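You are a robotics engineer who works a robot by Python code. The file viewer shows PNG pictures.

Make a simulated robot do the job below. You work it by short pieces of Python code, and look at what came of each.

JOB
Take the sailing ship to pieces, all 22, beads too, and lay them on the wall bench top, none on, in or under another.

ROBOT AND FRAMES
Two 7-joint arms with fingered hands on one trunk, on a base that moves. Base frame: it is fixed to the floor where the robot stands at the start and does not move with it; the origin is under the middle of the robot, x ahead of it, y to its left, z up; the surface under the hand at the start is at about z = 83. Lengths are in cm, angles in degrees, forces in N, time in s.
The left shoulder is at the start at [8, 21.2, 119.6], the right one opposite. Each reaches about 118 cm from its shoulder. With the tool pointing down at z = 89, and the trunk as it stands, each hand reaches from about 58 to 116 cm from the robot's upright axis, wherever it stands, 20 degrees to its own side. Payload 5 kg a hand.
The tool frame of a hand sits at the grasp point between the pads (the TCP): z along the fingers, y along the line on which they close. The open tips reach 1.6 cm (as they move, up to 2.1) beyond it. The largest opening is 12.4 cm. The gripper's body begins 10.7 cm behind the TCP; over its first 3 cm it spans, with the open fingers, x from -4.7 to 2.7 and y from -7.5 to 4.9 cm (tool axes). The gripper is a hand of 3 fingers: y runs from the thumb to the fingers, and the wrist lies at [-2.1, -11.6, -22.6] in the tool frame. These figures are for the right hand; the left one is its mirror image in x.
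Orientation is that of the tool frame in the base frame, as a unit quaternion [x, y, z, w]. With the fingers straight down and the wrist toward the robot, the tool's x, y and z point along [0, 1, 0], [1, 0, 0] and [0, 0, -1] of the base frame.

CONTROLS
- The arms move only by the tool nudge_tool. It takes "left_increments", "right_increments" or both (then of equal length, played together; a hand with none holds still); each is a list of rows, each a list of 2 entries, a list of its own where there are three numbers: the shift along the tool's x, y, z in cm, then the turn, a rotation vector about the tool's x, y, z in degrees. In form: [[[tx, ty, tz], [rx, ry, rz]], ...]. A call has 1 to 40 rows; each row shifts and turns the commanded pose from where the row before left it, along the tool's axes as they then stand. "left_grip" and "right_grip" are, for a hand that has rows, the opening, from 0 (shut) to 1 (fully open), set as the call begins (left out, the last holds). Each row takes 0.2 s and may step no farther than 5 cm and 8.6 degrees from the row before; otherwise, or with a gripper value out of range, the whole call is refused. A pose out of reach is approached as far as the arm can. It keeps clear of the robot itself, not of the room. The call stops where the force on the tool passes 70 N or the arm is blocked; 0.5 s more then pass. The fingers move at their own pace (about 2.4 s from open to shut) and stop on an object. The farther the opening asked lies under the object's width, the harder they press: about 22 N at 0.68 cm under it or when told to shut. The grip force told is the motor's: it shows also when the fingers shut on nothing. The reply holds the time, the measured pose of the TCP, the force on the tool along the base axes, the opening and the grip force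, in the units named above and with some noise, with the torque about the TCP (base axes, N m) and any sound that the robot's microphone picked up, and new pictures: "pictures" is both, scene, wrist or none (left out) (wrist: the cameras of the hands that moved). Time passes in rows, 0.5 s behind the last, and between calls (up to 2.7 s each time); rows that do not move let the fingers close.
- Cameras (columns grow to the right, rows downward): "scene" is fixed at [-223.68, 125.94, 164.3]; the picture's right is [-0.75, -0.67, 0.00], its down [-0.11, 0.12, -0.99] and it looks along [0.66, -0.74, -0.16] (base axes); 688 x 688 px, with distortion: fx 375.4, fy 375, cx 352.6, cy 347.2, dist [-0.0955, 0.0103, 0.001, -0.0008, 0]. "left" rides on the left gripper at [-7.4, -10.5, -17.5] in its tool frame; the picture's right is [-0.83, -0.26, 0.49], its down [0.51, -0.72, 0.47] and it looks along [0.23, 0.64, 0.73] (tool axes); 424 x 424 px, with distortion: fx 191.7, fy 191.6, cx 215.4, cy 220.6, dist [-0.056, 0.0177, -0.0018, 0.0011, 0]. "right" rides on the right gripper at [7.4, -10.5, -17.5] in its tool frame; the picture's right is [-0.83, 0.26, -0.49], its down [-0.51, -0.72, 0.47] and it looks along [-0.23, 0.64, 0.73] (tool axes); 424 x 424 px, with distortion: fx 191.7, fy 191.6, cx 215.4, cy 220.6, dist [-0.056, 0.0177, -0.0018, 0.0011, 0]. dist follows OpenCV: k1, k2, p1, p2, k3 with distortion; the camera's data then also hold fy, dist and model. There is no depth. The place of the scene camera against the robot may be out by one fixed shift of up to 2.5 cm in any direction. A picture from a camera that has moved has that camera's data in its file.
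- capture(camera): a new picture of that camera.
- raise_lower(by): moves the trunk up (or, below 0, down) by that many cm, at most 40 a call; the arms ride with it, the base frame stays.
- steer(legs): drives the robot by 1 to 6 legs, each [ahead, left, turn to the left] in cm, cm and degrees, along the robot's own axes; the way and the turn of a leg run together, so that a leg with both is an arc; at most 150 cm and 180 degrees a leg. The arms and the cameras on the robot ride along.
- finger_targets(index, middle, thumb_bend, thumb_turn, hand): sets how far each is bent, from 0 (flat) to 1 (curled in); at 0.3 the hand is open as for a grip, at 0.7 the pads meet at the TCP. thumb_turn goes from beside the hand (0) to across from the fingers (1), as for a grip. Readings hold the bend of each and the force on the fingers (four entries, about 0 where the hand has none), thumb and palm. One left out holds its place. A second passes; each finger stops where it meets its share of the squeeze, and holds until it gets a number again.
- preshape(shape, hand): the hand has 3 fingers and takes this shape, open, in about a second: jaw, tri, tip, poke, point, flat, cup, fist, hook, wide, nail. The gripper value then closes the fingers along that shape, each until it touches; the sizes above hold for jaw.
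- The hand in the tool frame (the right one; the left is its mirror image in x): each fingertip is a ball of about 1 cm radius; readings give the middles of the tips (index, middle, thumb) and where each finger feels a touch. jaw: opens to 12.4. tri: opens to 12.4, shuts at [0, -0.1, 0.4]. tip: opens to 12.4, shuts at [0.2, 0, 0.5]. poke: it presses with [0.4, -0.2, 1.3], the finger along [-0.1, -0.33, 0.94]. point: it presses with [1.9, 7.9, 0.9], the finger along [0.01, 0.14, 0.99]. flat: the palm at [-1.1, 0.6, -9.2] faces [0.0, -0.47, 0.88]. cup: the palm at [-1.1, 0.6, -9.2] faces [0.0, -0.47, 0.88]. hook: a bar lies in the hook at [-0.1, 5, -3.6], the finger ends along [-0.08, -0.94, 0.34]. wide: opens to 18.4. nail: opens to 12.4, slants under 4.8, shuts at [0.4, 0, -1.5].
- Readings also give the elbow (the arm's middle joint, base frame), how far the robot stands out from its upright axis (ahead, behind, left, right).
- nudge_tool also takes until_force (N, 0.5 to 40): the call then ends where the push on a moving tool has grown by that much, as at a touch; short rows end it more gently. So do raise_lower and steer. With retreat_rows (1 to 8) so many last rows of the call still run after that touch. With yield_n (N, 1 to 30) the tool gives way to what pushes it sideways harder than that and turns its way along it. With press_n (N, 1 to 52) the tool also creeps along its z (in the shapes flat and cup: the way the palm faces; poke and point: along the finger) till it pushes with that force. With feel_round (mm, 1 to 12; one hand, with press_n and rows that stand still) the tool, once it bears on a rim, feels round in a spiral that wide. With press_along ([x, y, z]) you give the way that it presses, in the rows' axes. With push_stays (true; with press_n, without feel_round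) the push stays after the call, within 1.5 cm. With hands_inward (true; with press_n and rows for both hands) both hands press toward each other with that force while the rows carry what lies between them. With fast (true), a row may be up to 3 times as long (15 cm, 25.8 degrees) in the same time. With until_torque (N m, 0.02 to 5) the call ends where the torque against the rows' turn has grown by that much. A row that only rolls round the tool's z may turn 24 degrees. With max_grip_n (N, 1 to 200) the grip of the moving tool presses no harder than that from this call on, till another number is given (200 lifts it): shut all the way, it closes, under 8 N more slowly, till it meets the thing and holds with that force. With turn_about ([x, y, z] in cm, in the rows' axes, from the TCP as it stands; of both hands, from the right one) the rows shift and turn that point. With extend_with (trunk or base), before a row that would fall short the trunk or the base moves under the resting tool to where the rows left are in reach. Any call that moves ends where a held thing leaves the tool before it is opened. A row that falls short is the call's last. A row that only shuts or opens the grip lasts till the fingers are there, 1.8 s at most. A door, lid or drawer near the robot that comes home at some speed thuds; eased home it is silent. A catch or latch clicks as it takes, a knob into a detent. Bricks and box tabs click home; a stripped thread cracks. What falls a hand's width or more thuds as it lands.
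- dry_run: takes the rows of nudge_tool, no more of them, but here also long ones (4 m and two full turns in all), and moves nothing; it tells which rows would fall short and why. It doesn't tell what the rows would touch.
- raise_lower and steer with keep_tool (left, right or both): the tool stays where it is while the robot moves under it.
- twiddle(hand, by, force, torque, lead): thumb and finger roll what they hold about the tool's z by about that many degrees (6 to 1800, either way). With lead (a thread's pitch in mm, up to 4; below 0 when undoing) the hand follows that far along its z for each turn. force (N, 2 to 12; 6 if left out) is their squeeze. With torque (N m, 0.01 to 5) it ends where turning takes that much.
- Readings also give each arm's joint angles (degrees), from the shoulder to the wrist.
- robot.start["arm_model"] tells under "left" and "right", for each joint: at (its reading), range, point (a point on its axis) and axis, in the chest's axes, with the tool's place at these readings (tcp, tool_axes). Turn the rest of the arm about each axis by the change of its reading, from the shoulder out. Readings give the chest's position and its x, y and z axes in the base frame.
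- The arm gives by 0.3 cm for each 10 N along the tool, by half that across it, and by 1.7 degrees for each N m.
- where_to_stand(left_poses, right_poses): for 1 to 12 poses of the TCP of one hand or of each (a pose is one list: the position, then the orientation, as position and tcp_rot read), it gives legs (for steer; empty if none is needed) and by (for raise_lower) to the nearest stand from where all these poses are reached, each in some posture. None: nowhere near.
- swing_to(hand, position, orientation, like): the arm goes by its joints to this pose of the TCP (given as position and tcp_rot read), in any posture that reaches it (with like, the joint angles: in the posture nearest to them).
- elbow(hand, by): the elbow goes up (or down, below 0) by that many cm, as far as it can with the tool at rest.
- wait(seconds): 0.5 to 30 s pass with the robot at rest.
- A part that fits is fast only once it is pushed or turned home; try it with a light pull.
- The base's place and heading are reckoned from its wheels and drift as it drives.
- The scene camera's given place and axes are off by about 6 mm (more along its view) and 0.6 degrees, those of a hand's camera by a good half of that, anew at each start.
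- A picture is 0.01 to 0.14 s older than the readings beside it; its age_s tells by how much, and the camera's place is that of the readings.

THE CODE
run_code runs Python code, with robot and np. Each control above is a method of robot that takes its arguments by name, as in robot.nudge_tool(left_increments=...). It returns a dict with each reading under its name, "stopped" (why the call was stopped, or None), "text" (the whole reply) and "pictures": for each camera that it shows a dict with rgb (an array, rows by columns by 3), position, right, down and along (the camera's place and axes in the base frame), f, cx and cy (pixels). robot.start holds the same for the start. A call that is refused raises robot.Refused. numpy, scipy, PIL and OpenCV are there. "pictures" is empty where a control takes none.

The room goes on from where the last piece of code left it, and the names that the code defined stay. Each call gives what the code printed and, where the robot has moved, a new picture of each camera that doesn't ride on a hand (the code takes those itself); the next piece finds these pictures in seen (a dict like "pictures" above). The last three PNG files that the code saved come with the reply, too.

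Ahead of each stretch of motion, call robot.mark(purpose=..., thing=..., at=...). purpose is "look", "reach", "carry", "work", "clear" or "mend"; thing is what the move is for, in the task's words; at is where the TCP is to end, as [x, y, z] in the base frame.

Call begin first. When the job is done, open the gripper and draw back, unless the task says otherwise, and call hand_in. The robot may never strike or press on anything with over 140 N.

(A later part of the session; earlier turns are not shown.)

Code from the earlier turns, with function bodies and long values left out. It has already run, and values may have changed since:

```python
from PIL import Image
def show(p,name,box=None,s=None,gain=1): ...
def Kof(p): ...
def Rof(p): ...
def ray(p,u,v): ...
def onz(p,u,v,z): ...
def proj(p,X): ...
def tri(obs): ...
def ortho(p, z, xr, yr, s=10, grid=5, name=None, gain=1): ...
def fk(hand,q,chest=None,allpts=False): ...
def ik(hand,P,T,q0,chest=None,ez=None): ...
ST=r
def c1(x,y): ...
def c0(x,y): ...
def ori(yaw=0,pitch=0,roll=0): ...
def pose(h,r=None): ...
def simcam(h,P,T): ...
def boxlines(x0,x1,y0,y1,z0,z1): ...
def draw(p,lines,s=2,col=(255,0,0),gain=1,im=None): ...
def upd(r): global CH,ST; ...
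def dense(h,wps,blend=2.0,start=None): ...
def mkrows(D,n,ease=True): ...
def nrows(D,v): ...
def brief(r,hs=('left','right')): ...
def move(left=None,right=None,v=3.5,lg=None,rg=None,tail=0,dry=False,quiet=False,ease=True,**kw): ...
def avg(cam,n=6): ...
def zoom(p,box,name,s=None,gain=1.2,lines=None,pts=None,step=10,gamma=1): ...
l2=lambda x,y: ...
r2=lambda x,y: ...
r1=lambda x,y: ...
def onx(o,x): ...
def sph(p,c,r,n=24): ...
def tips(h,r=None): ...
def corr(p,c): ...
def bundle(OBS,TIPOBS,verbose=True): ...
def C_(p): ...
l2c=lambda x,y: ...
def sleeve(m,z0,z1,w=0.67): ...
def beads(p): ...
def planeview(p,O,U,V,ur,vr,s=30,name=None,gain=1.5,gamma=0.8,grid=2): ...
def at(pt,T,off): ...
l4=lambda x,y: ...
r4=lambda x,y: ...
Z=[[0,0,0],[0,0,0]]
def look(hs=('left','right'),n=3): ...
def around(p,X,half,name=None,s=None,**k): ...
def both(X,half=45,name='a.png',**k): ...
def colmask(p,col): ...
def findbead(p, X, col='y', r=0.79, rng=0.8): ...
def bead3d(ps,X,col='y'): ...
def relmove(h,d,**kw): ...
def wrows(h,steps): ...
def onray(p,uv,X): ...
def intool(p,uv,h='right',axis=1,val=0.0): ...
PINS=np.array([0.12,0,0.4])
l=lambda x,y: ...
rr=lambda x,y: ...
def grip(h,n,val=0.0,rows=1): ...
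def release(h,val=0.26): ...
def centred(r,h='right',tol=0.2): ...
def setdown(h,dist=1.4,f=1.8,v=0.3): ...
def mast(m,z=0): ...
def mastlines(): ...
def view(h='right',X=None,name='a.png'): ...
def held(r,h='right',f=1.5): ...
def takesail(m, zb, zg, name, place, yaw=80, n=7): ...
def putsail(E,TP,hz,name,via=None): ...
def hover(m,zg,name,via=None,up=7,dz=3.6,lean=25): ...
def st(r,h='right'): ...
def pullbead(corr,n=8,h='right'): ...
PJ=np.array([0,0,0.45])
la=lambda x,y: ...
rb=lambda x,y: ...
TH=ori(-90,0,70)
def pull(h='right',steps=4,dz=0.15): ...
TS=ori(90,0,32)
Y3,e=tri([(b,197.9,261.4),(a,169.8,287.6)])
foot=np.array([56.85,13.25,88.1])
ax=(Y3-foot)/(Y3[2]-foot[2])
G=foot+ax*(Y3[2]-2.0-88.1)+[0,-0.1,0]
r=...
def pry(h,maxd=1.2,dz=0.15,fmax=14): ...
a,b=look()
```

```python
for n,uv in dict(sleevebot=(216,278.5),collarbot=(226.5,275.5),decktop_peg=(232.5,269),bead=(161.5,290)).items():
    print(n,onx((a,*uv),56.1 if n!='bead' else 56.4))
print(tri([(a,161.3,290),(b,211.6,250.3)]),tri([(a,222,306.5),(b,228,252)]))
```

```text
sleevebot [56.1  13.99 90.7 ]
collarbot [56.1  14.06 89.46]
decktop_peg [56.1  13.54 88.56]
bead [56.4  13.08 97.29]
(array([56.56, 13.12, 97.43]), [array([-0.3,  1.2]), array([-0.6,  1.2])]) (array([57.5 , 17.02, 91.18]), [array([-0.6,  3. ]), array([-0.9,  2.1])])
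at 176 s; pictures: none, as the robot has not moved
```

```python
HG=np.array([56.55,13.2,91.55])
robot.mark(purpose="mend",thing="white sail of the mizzen mast, to hold the mast down",at=list(map(float,at(HG,TH,PJ)[0])))
r=release('left',0.21);brief(r);print(r['left_fingertips'])
r=move(left=[at([54.9,13.1,91.5],TH,PJ)+(0.5,),at(HG,TH,PJ)],v=0.7,until_force=3);brief(r,['right']);print(tips('left'))
a,b=look()
zoom(a,(150,230,260,320),'a.png',s=7,gain=1.6,gamma=0.8,pts=np.vstack([tips('left')]));zoom(b,(130,220,250,340),'b.png',s=7,gain=1.4,gamma=0.8,pts=np.vstack([tips('left')]));
```

```text
left pos [54.2, 12.36, 90.5] F [-0.8, -0.5, 0.9] M [0.02, 0.0, 0.04] gap 2.8 gf 0.0 ff [0.0, 0.1, 0.0, 0.0, 1.9, 0.0] elb [24.04, 66.97, 97.65]
right pos [56.68, 13.1, 95.91] F [0.6, -0.5, 0.2] M [-0.02, 0.0, -0.03] gap 0.85 gf 11.6 ff [8.4, 0.0, 0.1, 0.1, 8.4, 0.0] elb [32.82, -21.43, 111.07]
{'left_mean force': [-0.54, -0.17, 0.03], 'left_touch': [None, None, [-0.28, -3.06, 0.96]], 'right_mean force': [-0.12, 0.2, -0.91], 'right_touch': [[0.36, 0.58, 0.37], None, [0.02, -0.79, 0.26]], "left joints allow a turn about the tool's z of": [220.0, -240.0]}
[[-0.69, 2.26, 0.5], [1.66, 2.22, 0.56], [0.06, -2.25, 0.28]]
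left pos [56.38, 13.35, 91.74] F [-0.8, 0.6, 0.8] M [-0.06, 0.01, 0.0] gap 2.69 gf 0.1 ff [0.1, 1.0, 0.0, 0.0, 1.1, 0.0] elb [24.74, 67.85, 99.16]
{'left_touch': [None, [1.63, 4.69, -0.43], [-0.44, -3.3, 0.79]], 'right_touch': [[0.29, 0.54, 0.39], None, [-0.02, -0.85, 0.2]], "left joints allow a turn about the tool's z of": [220.0, -240.0]}
right pos [56.68, 13.13, 95.91] F [-0.4, 0.0, -1.4] M [0.0, -0.02, 0.02] gap 0.85 gf 11.9 ff [8.3, 0.0, 0.0, 0.1, 8.3, 0.0] elb [32.82, -21.43, 111.07]
{'left_touch': [None, [1.63, 4.69, -0.43], [-0.44, -3.3, 0.79]], 'right_touch': [[0.29, 0.54, 0.39], None, [-0.02, -0.85, 0.2]], "left joints allow a turn about the tool's z of": [220.0, -240.0]}
[[56.61 11.09 90.92]
 [57.48 11.13 93.11]
 [56.62 15.69 91.51]]
at 182 s; pictures: scene, a.png, b.png
```

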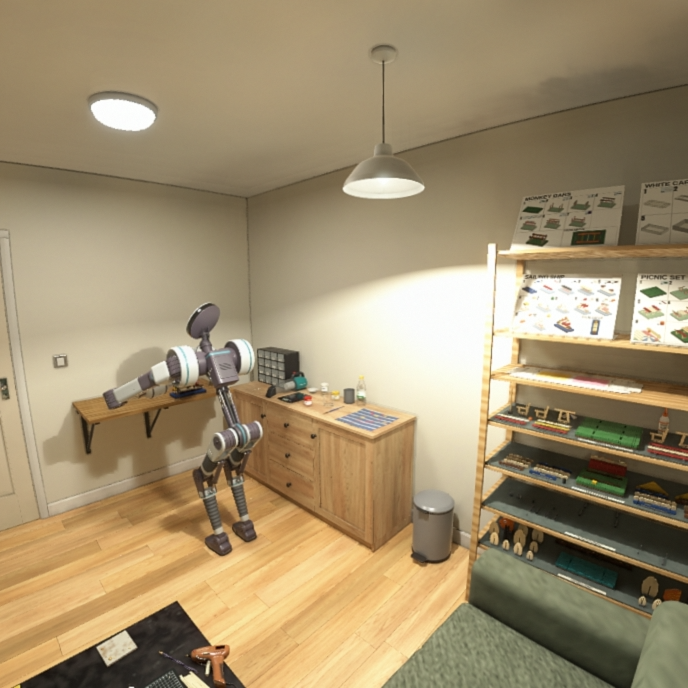

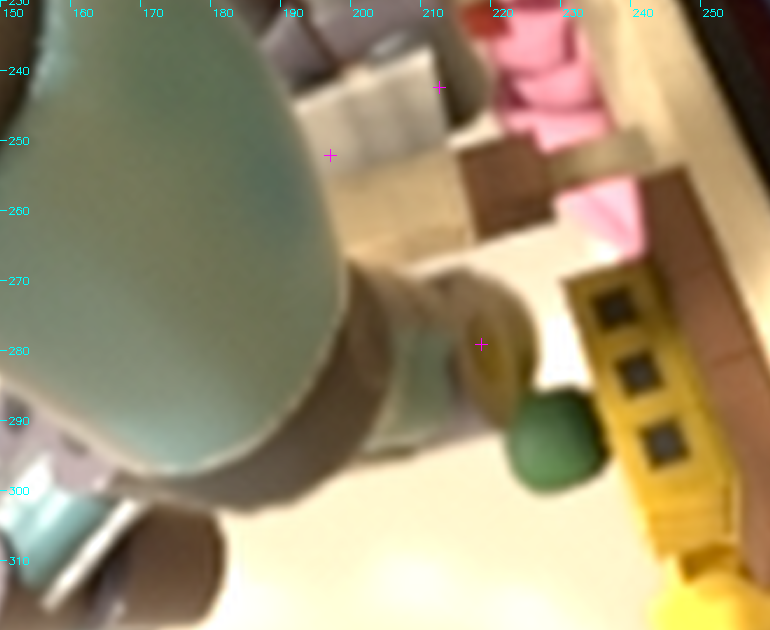

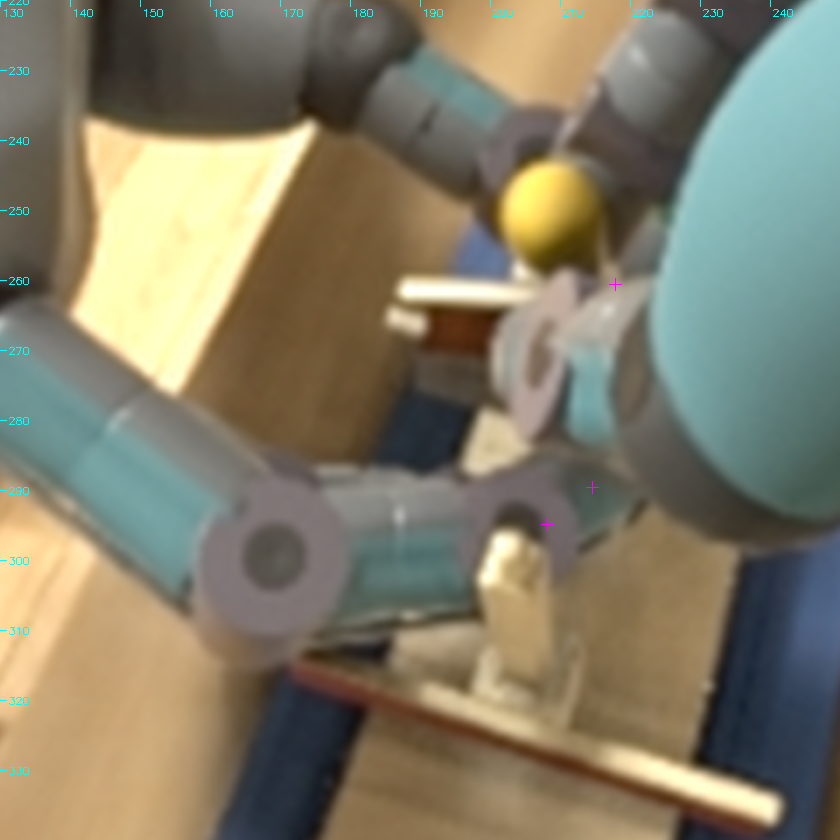

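```python
r=upd(robot.nudge_tool(left_increments=wrows('left',[[-0.3,-0.15,0.1]])+[Z]*4,left_grip=0.0,max_grip_n=22));brief(r);print(r['left_fingertips'])
ff=r['left_finger forces']
if ff[4]>8 and ff[0]+ff[1]>8:
    robot.mark(purpose="work",thing="push the mizzen's bead loose with its top sail",at=[56.7,13.1,96.6])
    print(pry('right',maxd=1.0));print(ST['left_finger forces'],ST.get('left_touch'))
a,b=look()
zoom(a,(130,220,260,330),'a.png',s=7,gain=1.6,gamma=0.8);zoom(b,(160,220,250,320),'b.png',s=7,gain=1.2);
```

```text
left pos [56.1, 13.2, 91.67] F [-0.1, 0.1, 0.5] M [0.05, 0.03, -0.01] gap 1.33 gf 21.8 ff [11.1, 7.4, 0.0, 0.0, 18.5, 0.0] elb [24.63, 67.52, 98.84]
right pos [56.69, 13.14, 95.9] F [0.3, -0.4, -0.2] M [0.02, 0.0, 0.01] gap 0.85 gf 12.4 ff [8.8, 0.0, 0.0, 0.0, 8.7, 0.0] elb [32.82, -21.43, 111.07]
{'left_mean force': [-0.07, -0.33, 0.26], 'left_touch': [[-0.7, 0.77, 0.36], [1.5, 0.81, 0.34], [0.06, -0.57, 0.27]], 'right_mean force': [0.06, 0.57, -0.03], 'right_touch': [[0.35, 0.56, 0.37], None, [0.07, -0.79, 0.16]], "left joints allow a turn about the tool's z of": [220.0, -240.0]}
[[-0.82, 1.5, 0.42], [1.49, 1.47, 0.31], [-0.1, -1.35, 0.25]]
0.15 z 95.89 F [0.3, 1.2, -0.9] other [0.7, 1.1, 0.2] ff [8.8, 0.1, 0.0, 0.1, 8.3, 0.0] [[0.3, 0.57, 0.33], None, [0.04, -0.8, 0.23]] None None
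0.3 z 96.0 F [0.5, 0.8, -3.0] other [1.0, 1.1, 0.7] ff [8.8, 0.0, 0.0, 0.0, 8.5, 0.0] [[0.31, 0.62, 0.46], None, [-0.02, -0.82, 0.18]] None None
0.45 z 96.2 F [-0.9, 1.2, -1.8] other [0.8, 0.5, 0.6] ff [9.1, 0.0, 0.2, 0.1, 8.9, 0.0] [[0.31, 0.61, 0.45], None, [-0.01, -0.85, 0.03]] None None
0.6 z 96.37 F [-0.6, 1.3, -2.5] other [0.2, 1.2, -0.7] ff [9.0, 0.0, 0.0, 0.0, 9.1, 0.0] [[0.32, 0.59, 0.43], None, [-0.01, -0.86, 0.06]] None None
0.75 z 96.39 F [0.9, -0.2, -4.1] other [-0.7, 1.0, 1.9] ff [9.0, 0.0, 0.0, 0.1, 9.3, 0.0] [[0.3, 0.61, 0.4], None, [-0.04, -0.92, 0.09]] None None
0.9 z 96.75 F [-0.5, 0.6, -3.5] other [-0.1, -0.7, 3.6] ff [8.8, 0.0, 0.0, 0.0, 9.1, 0.1] [[0.3, 0.59, 0.33], None, [-0.07, -0.86, 0.1]] None None
1.05 z 96.75 F [-0.7, 0.0, -4.1] other [1.5, -0.5, 5.3] ff [8.7, 0.0, 0.0, 0.1, 9.0, 0.1] [[0.31, 0.58, 0.43], None, [0.02, -0.94, 0.17]] None None
none
[11.2, 7.4, 0.0, 0.0, 18.1, 0.0] [[-0.67, 0.75, 0.36], [1.59, 0.83, 0.39], [0.09, -0.46, 0.34]]
at 188 s; pictures: scene, a.png, b.png
```

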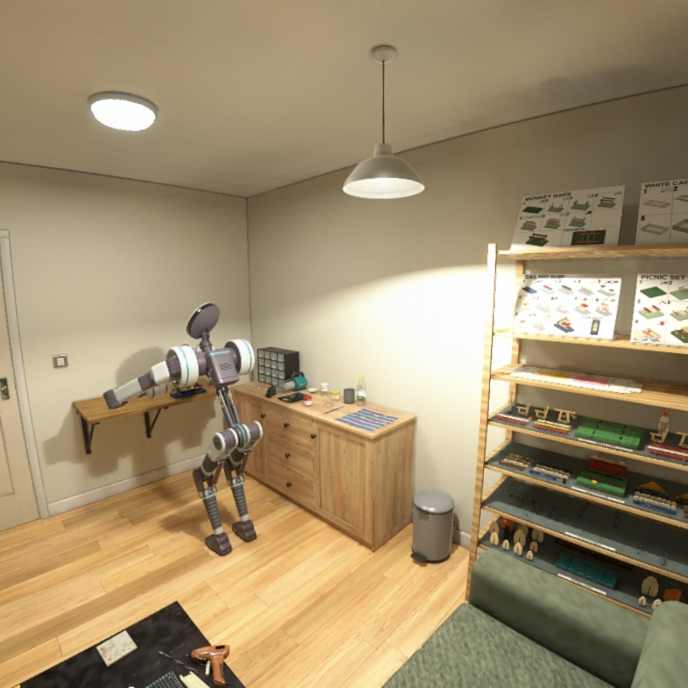

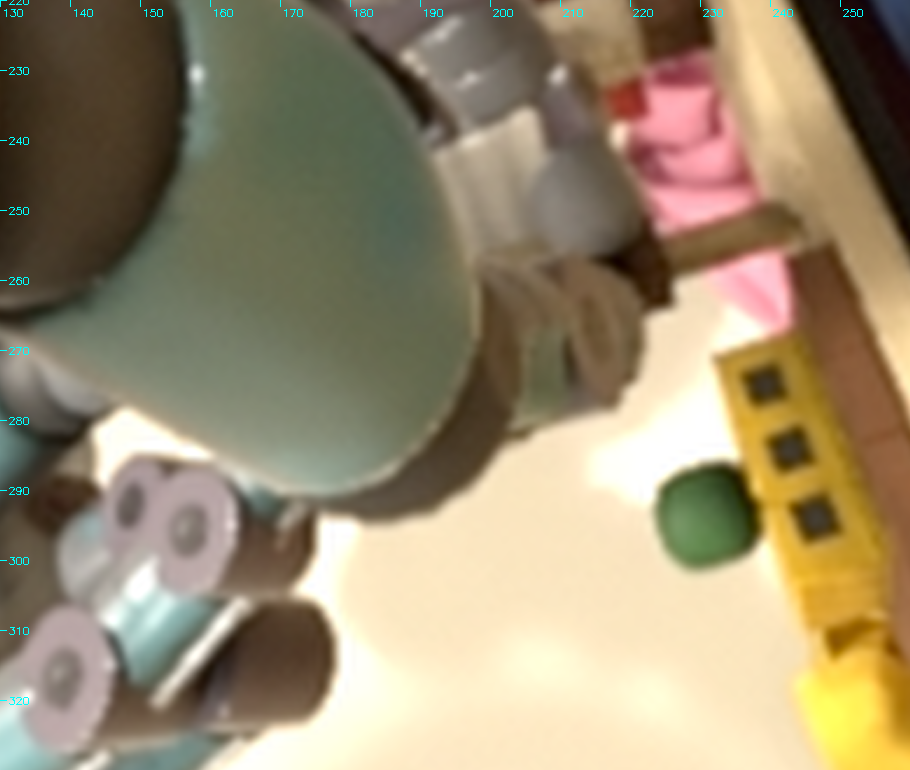

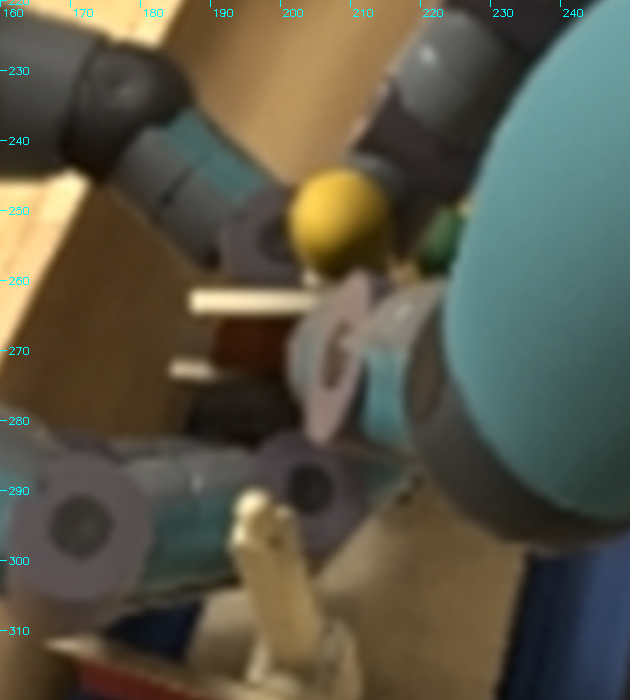

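```python
robot.mark(purpose="work",thing="draw the mizzen mast's pin out of its bead",at=[56.1,13.2,90.8])
for i in range(7):
    r=upd(robot.nudge_tool(left_increments=wrows('left',[[0,0,-0.15]])))
    print(i,'zL',r['left_position'][2],'zR',r['right_position'][2],'FL',r['left_ft_force'],'FR',r['right_ft_force'],r['left_finger forces'],r['right_finger forces'],r.get('right_touch'),r.get('heard'),r['stopped'])
    if r.get('heard') or r['stopped'] or r['right_ft_force'][2]>-1.2 or r['right_ft_force'][2]<-11: break
a,b=look()
zoom(a,(130,220,260,330),'a.png',s=7,gain=1.6,gamma=0.8);zoom(b,(160,220,250,320),'b.png',s=7,gain=1.2);
```

```text
0 zL 91.88 zR 96.76 FL [1.0, -0.1, 4.5] FR [-1.2, 0.2, -4.2] [11.2, 7.2, 0.0, 0.1, 17.8, 0.1] [8.5, 0.0, 0.1, 0.0, 9.2, 0.1] [[0.29, 0.58, 0.4], None, [0.01, -0.93, 0.11]] None None
1 zL 91.61 zR 96.74 FL [-0.1, -0.3, 5.1] FR [-0.6, 0.4, -4.0] [14.6, 8.8, 0.1, 0.0, 16.1, 0.0] [9.3, 0.1, 0.0, 0.1, 9.2, 0.0] [[0.36, 0.59, 0.33], None, [-0.03, -0.89, 0.18]] None None
2 zL 91.53 zR 96.71 FL [0.6, -1.3, 6.4] FR [-0.2, 1.4, -6.1] [12.1, 9.4, 0.0, 0.1, 16.0, 0.1] [9.4, 0.0, 0.0, 0.0, 9.2, 0.0] [[0.32, 0.6, 0.38], None, [-0.09, -0.88, 0.12]] None None
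3 zL 91.5 zR 96.99 FL [0.7, -0.5, 7.4] FR [-0.5, 0.6, -0.5] [10.6, 9.4, 0.0, 0.1, 16.0, 0.1] [9.7, 0.1, 0.0, 0.1, 9.5, 0.0] [[0.27, 0.61, 0.45], None, [0.02, -0.84, 0.29]] pop None
at 190 s; pictures: scene, a.png, b.png
```

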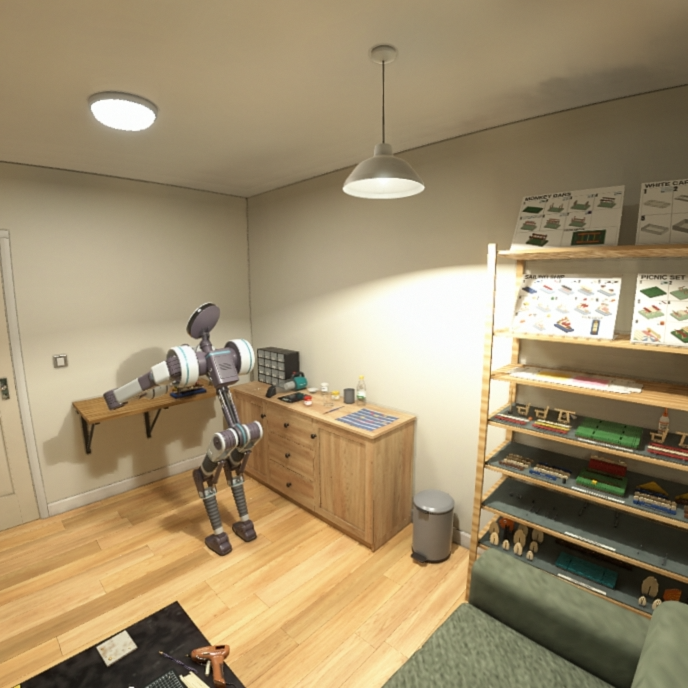

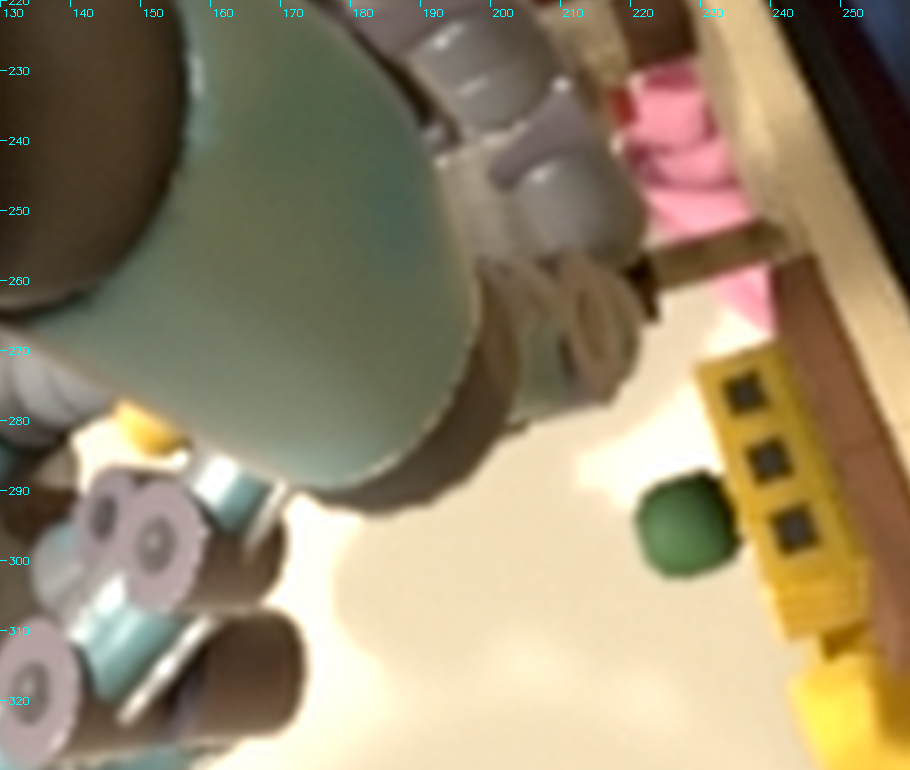

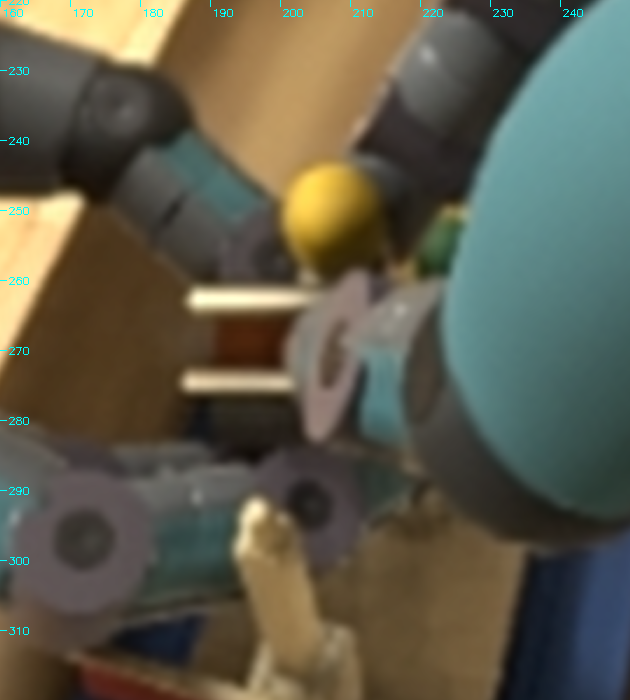

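```python
robot.mark(purpose="reach",thing="loose yellow bead of the mizzen mast",at=[56.4,13.1,98.3])
r=upd(robot.nudge_tool(right_increments=wrows('right',[[0,0,-0.15]]*3),until_force=3));brief(r)
r=release('right',0.25);brief(r)
a,b=look()
zoom(a,(130,220,260,330),'a.png',s=7,gain=1.6,gamma=0.8);zoom(b,(160,220,250,320),'b.png',s=7,gain=1.2);
uv,s=findbead(b,[56.3,13.1,98.1]);print(uv,s,onz(b,*uv,98.0))
```

```text
STOPPED: stopped in row 3 (right hand): the force on the tool changed by as much as was asked; the commanded pose now lies on the row's line, as far along as the tool got
left pos [56.07, 13.01, 91.21] F [-0.4, -0.3, 0.7] M [0.0, -0.04, -0.03] gap 0.5 gf 22.1 ff [8.4, 9.4, 0.0, 0.1, 18.8, 0.0] elb [24.8, 67.56, 98.94]
right pos [56.79, 13.06, 96.44] F [0.6, -0.2, 1.6] M [-0.02, 0.0, 0.0] gap 0.69 gf 12.5 ff [9.8, 0.0, 0.1, 0.0, 9.7, 0.0] elb [32.94, -21.29, 111.33]
{'left_touch': [[-0.6, 0.79, 1.29], [1.47, 0.99, 0.44], [-0.02, -0.14, 0.29]], 'right_touch': [[0.3, 0.55, 0.4], None, [0.0, -0.85, 0.38]], "right joints allow a turn about the tool's z of": [190.0, -40.0], 'stopped in row 3 (right hand)': "the force on the tool changed by as much as was asked; the commanded pose now lies on the row's line, as far along as the tool got"}
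left pos [56.09, 13.01, 91.25] F [0.3, 1.0, -0.2] M [0.04, -0.03, 0.0] gap 0.37 gf 15.4 ff [5.3, 6.2, 0.0, 0.0, 12.8, 0.0] elb [24.8, 67.56, 98.94]
right pos [56.79, 13.06, 96.43] F [0.5, -0.1, 0.3] M [0.03, 0.02, 0.01] gap 3.28 gf 0.0 ff [0.0, 0.0, 0.0, 0.1, 0.0, 0.0] elb [32.94, -21.29, 111.33]
{'left_mean force': [-0.02, -0.26, 0.09], 'left_touch': [[-0.49, 0.89, 1.39], [1.4, 0.85, 0.42], [0.05, -0.29, 0.23]], 'right_mean force': [0.09, 0.17, 0.55], "right joints allow a turn about the tool's z of": [190.0, -40.0]}
[210.82 246.08] 1.1181456580738045 [56.35 13.94 98.  ]
at 193 s; pictures: scene, a.png, b.png
```

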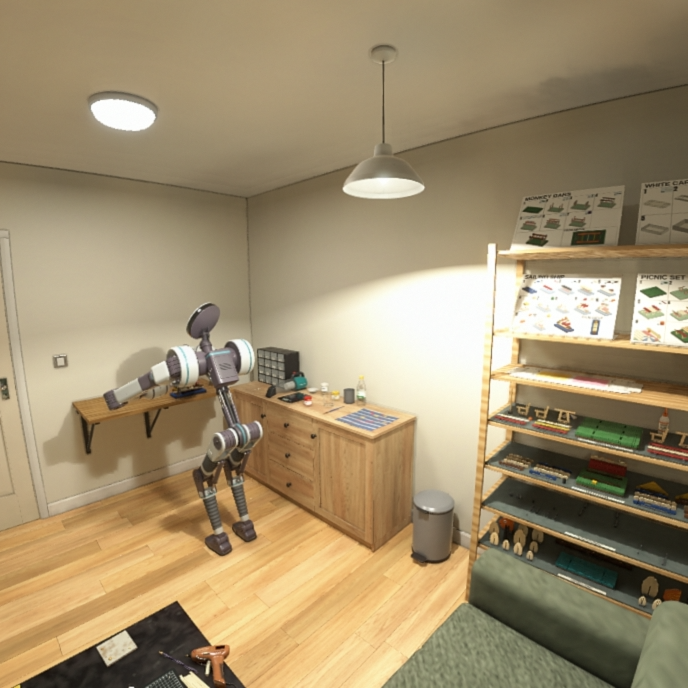

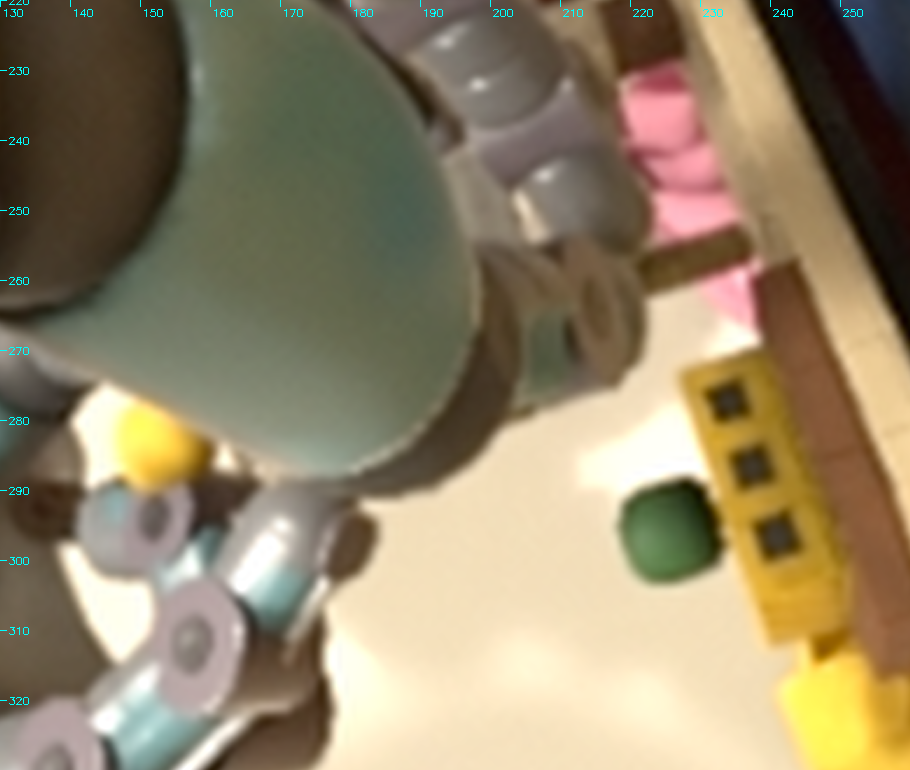

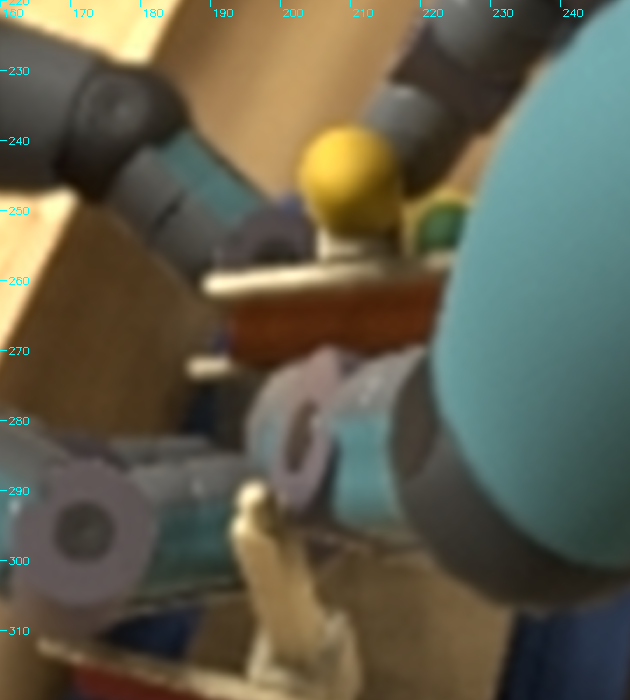

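```python
Y3,e=tri([(b,210,246),(a,153,283.3)]);print(Y3,e);Y3=0.5*Y3+0.5*onray(b,(210,246),Y3)
TB=ori(90,0,22);PINB=np.array([0.1,-0.05,0.33])
r=move(right=[at(Y3,TB,PINB)],v=1.5);brief(r,['left'])
a,b=look()
Image.fromarray(np.hstack([around(q,Y3,30,s=10,pts=np.vstack([Y3,tips('right')])) for q in (a,b)])).save('a.png')
P,T=pose('right');Y=bead3d([a,b],Y3);uv,s=findbead(b,Y3);print(T.T@(Y-P),T.T@(onray(b,uv,Y)-P),uv,r['right_fingertips'])
```

```text
[56.3  13.57 98.28] [array([-0.7,  1.3]), array([-0.4,  1.4])]
right pos [56.58, 13.71, 98.68] F [-0.2, 0.2, 0.9] M [0.0, -0.03, 0.01] gap 3.29 gf 0.0 ff [0.0, 0.1, 0.1, 0.0, 0.0, 0.0] elb [31.5, -23.95, 112.38]
{'left_touch': [[-0.52, 0.91, 1.42], [1.56, 0.88, 0.41], [0.05, -0.2, 0.32]], "right joints allow a turn about the tool's z of": [210.0, -60.0]}
left pos [56.09, 13.0, 91.23] F [-0.2, -0.2, 0.2] M [-0.01, 0.0, 0.02] gap 0.38 gf 15.6 ff [5.1, 6.8, 0.0, 0.0, 13.3, 0.1] elb [24.8, 67.56, 98.94]
{'left_touch': [[-0.52, 0.91, 1.42], [1.56, 0.88, 0.41], [0.05, -0.2, 0.32]], "right joints allow a turn about the tool's z of": [210.0, -60.0]}
bead [56.11 13.57 98.1 ] shift [-0.22 -0.07 -0.22] [array([-0.5,  2.2]), array([-1.2,  1.8])] [np.float64(1.11), np.float64(1.69)]
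[ 0.22 -0.14  0.72] [0.2  0.07 0.59] [210.   260.72] [[0.09, 2.63, 0.5], [-1.2, -0.51, -5.72], [0.01, -2.72, 0.38]]
at 194 s; pictures: scene, a.png
```

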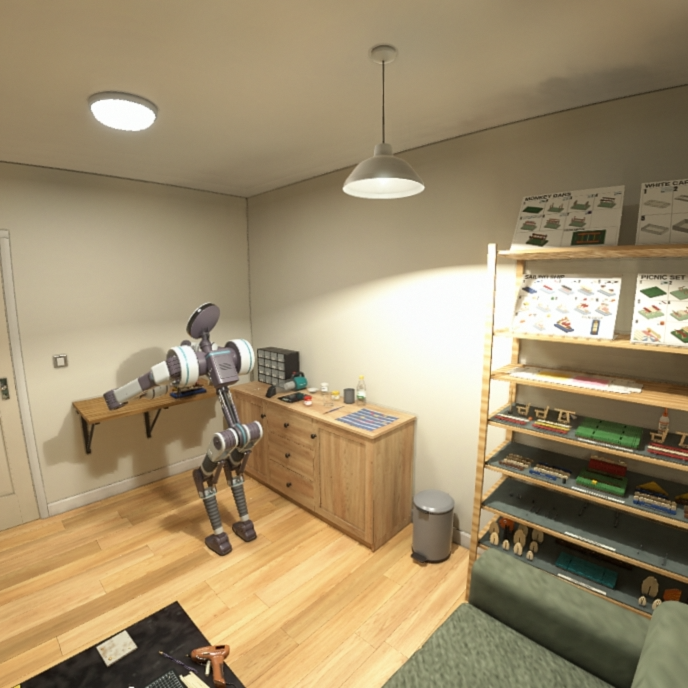

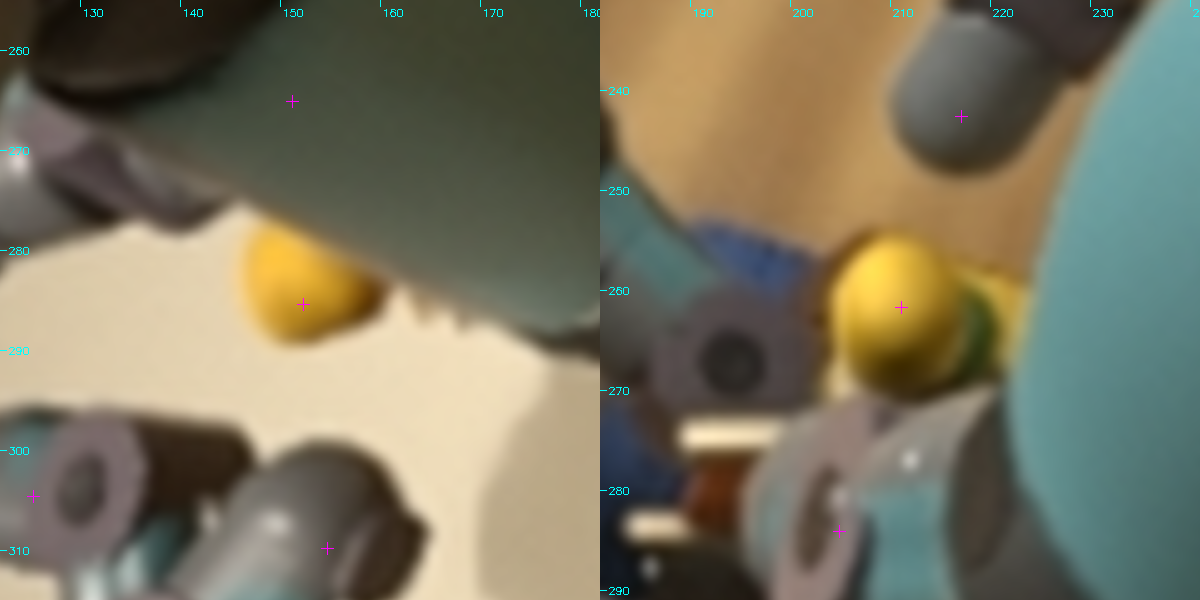

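```python
robot.mark(purpose="carry",thing="yellow bead of the mizzen mast",at=[74,11,84.8])
r=upd(robot.nudge_tool(right_increments=wrows('right',[[0,-0.1,-0.15]])+[Z]*4,right_grip=0.0,max_grip_n=4));st(r)
if not held(r,f=1.0):
    r=upd(robot.nudge_tool(right_increments=[Z]*3));st(r)
ok=False
if centred(r,tol=0.25):
    r=upd(robot.nudge_tool(right_increments=wrows('right',[[0,0,.2],[0,0,.3],[0,0,.4],[0,0,.5],[0,0,.4]])));st(r)
    if centred(r,tol=0.3) and held(r,f=1.0):
        TP=ori(70,0,5);P,T=pose('right')
        r=move(right=[(P+[6,0,0.5],None,3),([74,11,93],TP,4),([74,11,85.5],TP)],v=3.3)
        if held(r,f=1.0):
            r=setdown('right',0.9)
            robot.mark(purpose="clear",thing="yellow bead of the mizzen mast",at=[74,11,90])
            release('right');ok=True
print(ok);brief(ST,['left'])
a,b=look()
zoom(a,(130,220,260,330),'a.png',s=7,gain=1.6,gamma=0.8);zoom(b,(0,130,300,400),'b.png');
```

```text
z 98.56 F [0.0, 0.1, -0.5] ff 0.3 0.0 touch [[0.7, 1.53, 0.83], None, None] tips [0.2, 2.22, 0.51] [-0.05, -1.15, 0.39] None None
  z 98.57 F [0.4, 0.5, 0.6] ff 0.6 0.0 touch [[0.64, 1.22, 0.92], None, None] tips [0.33, 1.46, 0.5] [0.01, -0.45, 0.29] None None
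False
left pos [56.08, 13.0, 91.24] F [0.3, -0.5, 0.7] M [0.03, 0.0, -0.01] gap 0.08 gf 15.4 ff [0.5, 8.8, 0.1, 0.0, 13.4, 0.1] elb [24.8, 67.56, 98.94]
{'left_mean force': [-0.46, -0.26, 0.08], 'left_touch': [[-0.08, 2.11, -1.62], [1.31, 0.85, 0.36], [0.25, -0.23, 0.43]], 'right_mean force': [0.17, 0.28, 0.43], 'right_touch': [[0.64, 1.22, 0.92], None, None], "right joints allow a turn about the tool's z of": [210.0, -60.0]}
at 197 s; pictures: scene, a.png, b.png
```

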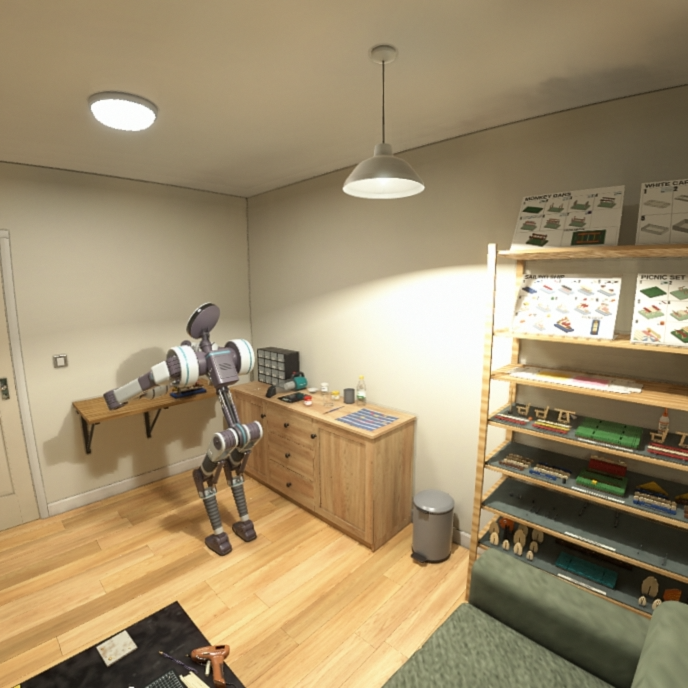

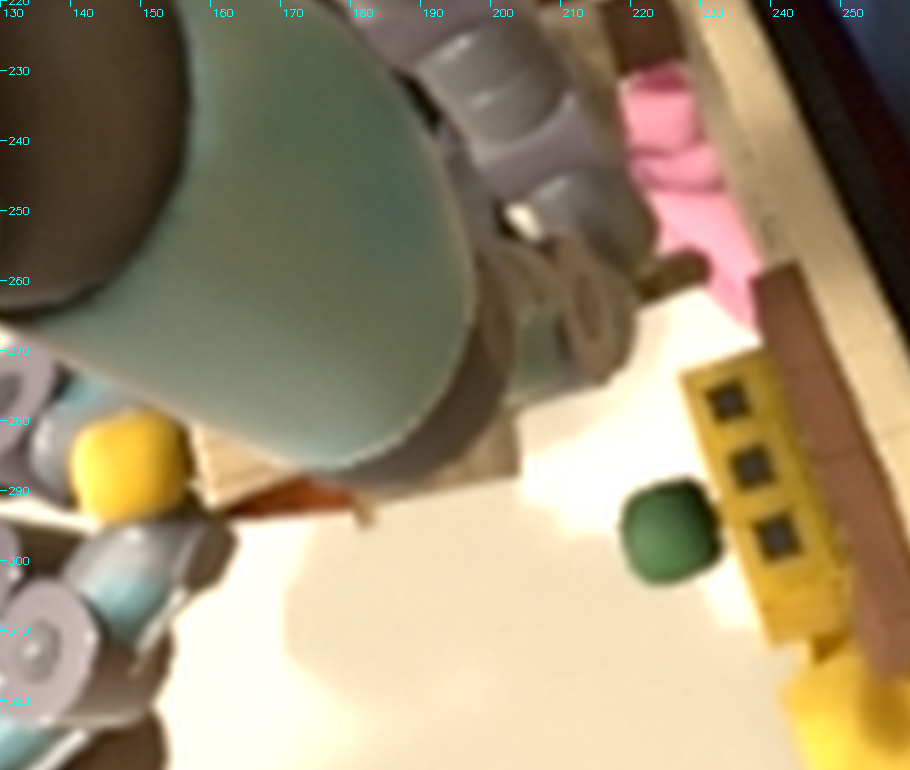

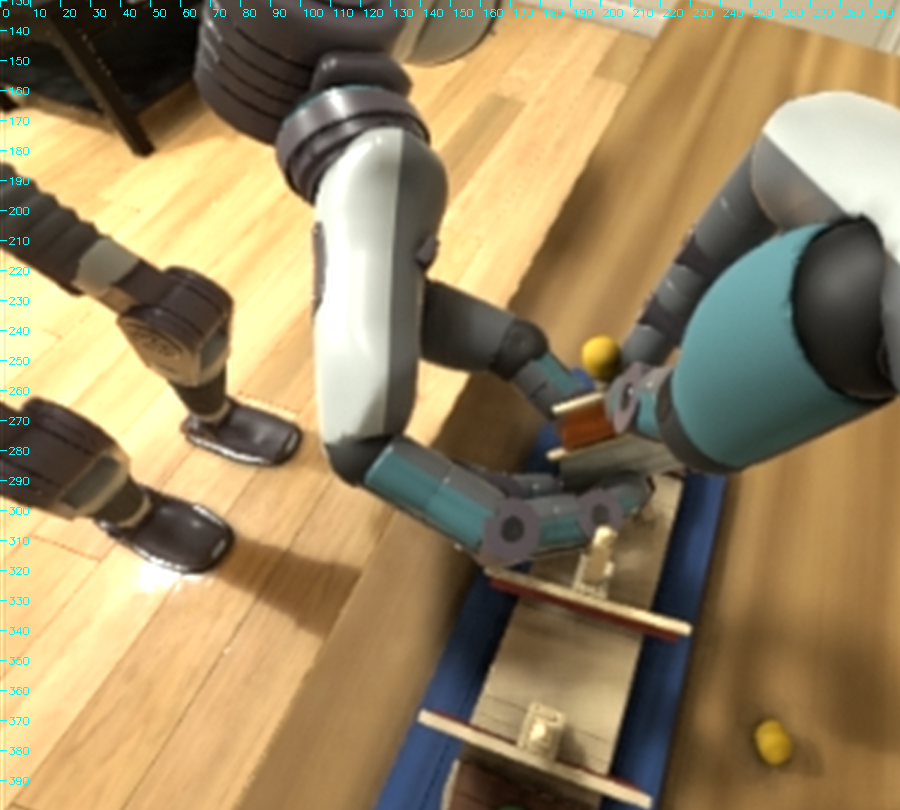

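```python
a,b=look()
zoom(a,(120,210,260,330),'a.png',gain=1.6,gamma=0.8);zoom(b,(150,220,250,340),'b.png',gain=1.4,gamma=0.8);
print(ST['left_fingertips'],tips('left'),ST['right_fingertips'],tips('right'))
```

```text
[[-0.91, 0.53, 0.23], [1.5, 1.07, 0.55], [0.15, -0.6, 0.19]] [[55.98 12.47 90.31]
 [57.11 11.93 92.46]
 [56.31 13.6  91.32]] [[0.33, 1.46, 0.5], [-1.25, -0.38, -6.64], [0.01, -0.45, 0.29]] [[ 55.96  15.11  98.24]
 [ 60.12  13.26 104.24]
 [ 56.33  13.2   98.3 ]]
at 197 s; pictures: a.png, b.png
```

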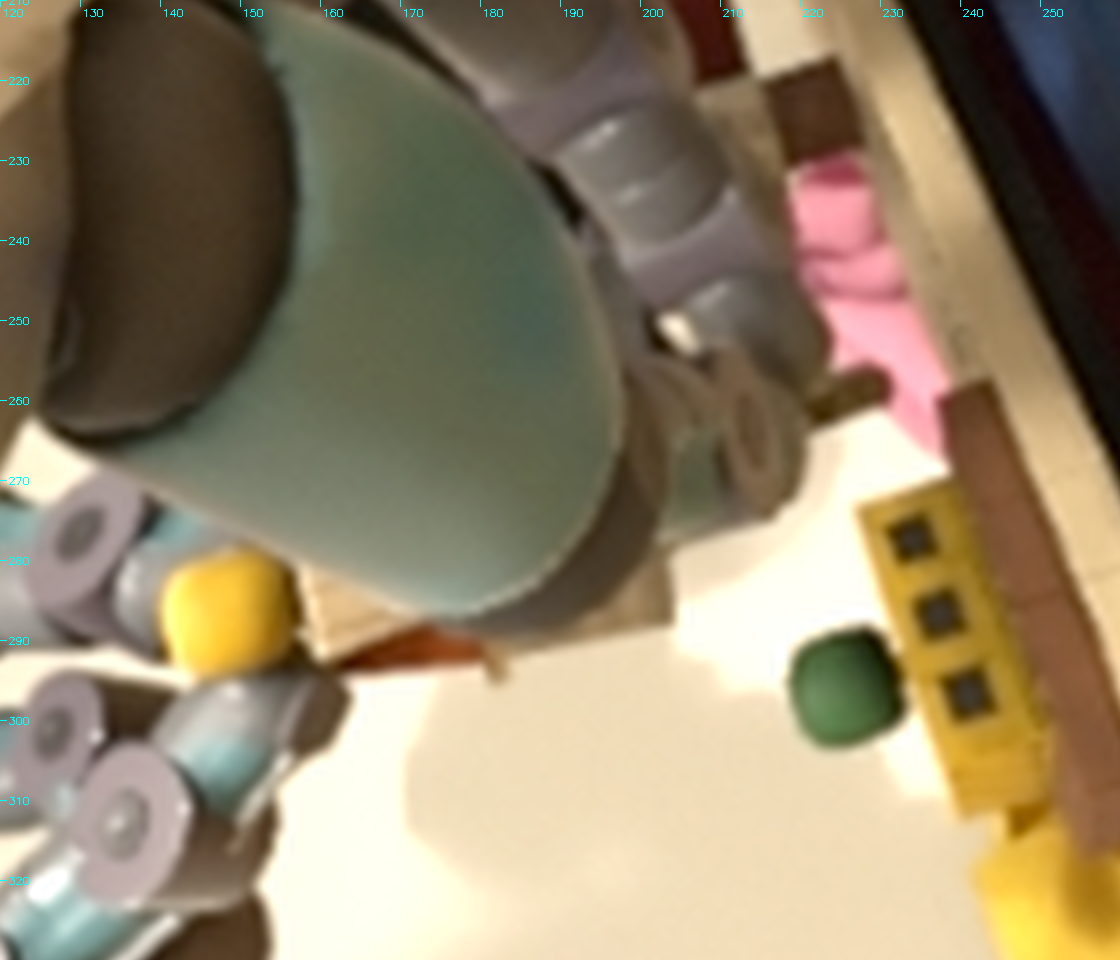

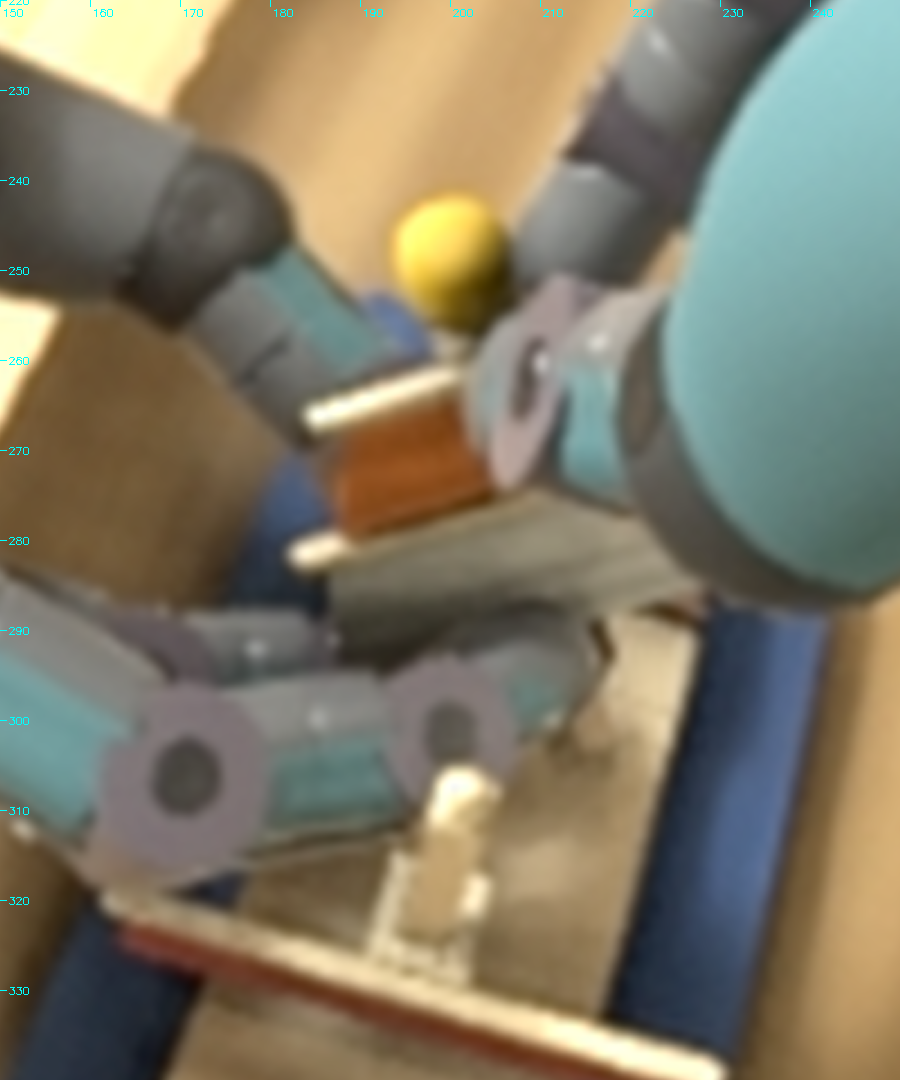

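```python
print(tri([(b,200.3,249),(a,148.5,286.5)]))
robot.mark(purpose="mend",thing="yellow bead of the mizzen mast",at=[56.3,13.8,100.3])
r=upd(robot.nudge_tool(right_increments=wrows('right',[[0.15,0,0.6],[0,0,0.7],[-0.2,0.1,0.5]]),right_grip=0.27));brief(r)
a,b=look()
zoom(a,(110,210,260,330),'a.png',gain=1.6,gamma=0.8);zoom(b,(150,220,250,340),'b.png',gain=1.4,gamma=0.8);
```

```text
(array([54.75, 14.63, 98.16]), [array([-1. ,  1.7]), array([-0.7,  2.2])])
left pos [56.08, 13.0, 91.24] F [0.4, 0.4, 0.2] M [-0.01, 0.0, 0.04] gap 0.09 gf 15.8 ff [0.4, 8.7, 0.0, 0.0, 14.4, 0.0] elb [24.8, 67.56, 98.94]
right pos [56.45, 13.75, 100.25] F [0.4, 0.5, -0.6] M [0.0, 0.02, 0.02] gap 3.47 gf 0.0 ff [0.0, 0.0, 0.0, 0.1, 0.0, 0.0] elb [31.9, -23.92, 112.39]
{'left_touch': [[0.11, 2.18, -1.64], [1.43, 0.82, 0.37], [0.19, -0.2, 0.3]], "right joints allow a turn about the tool's z of": [210.0, -60.0]}
at 198 s; pictures: scene, a.png, b.png
```

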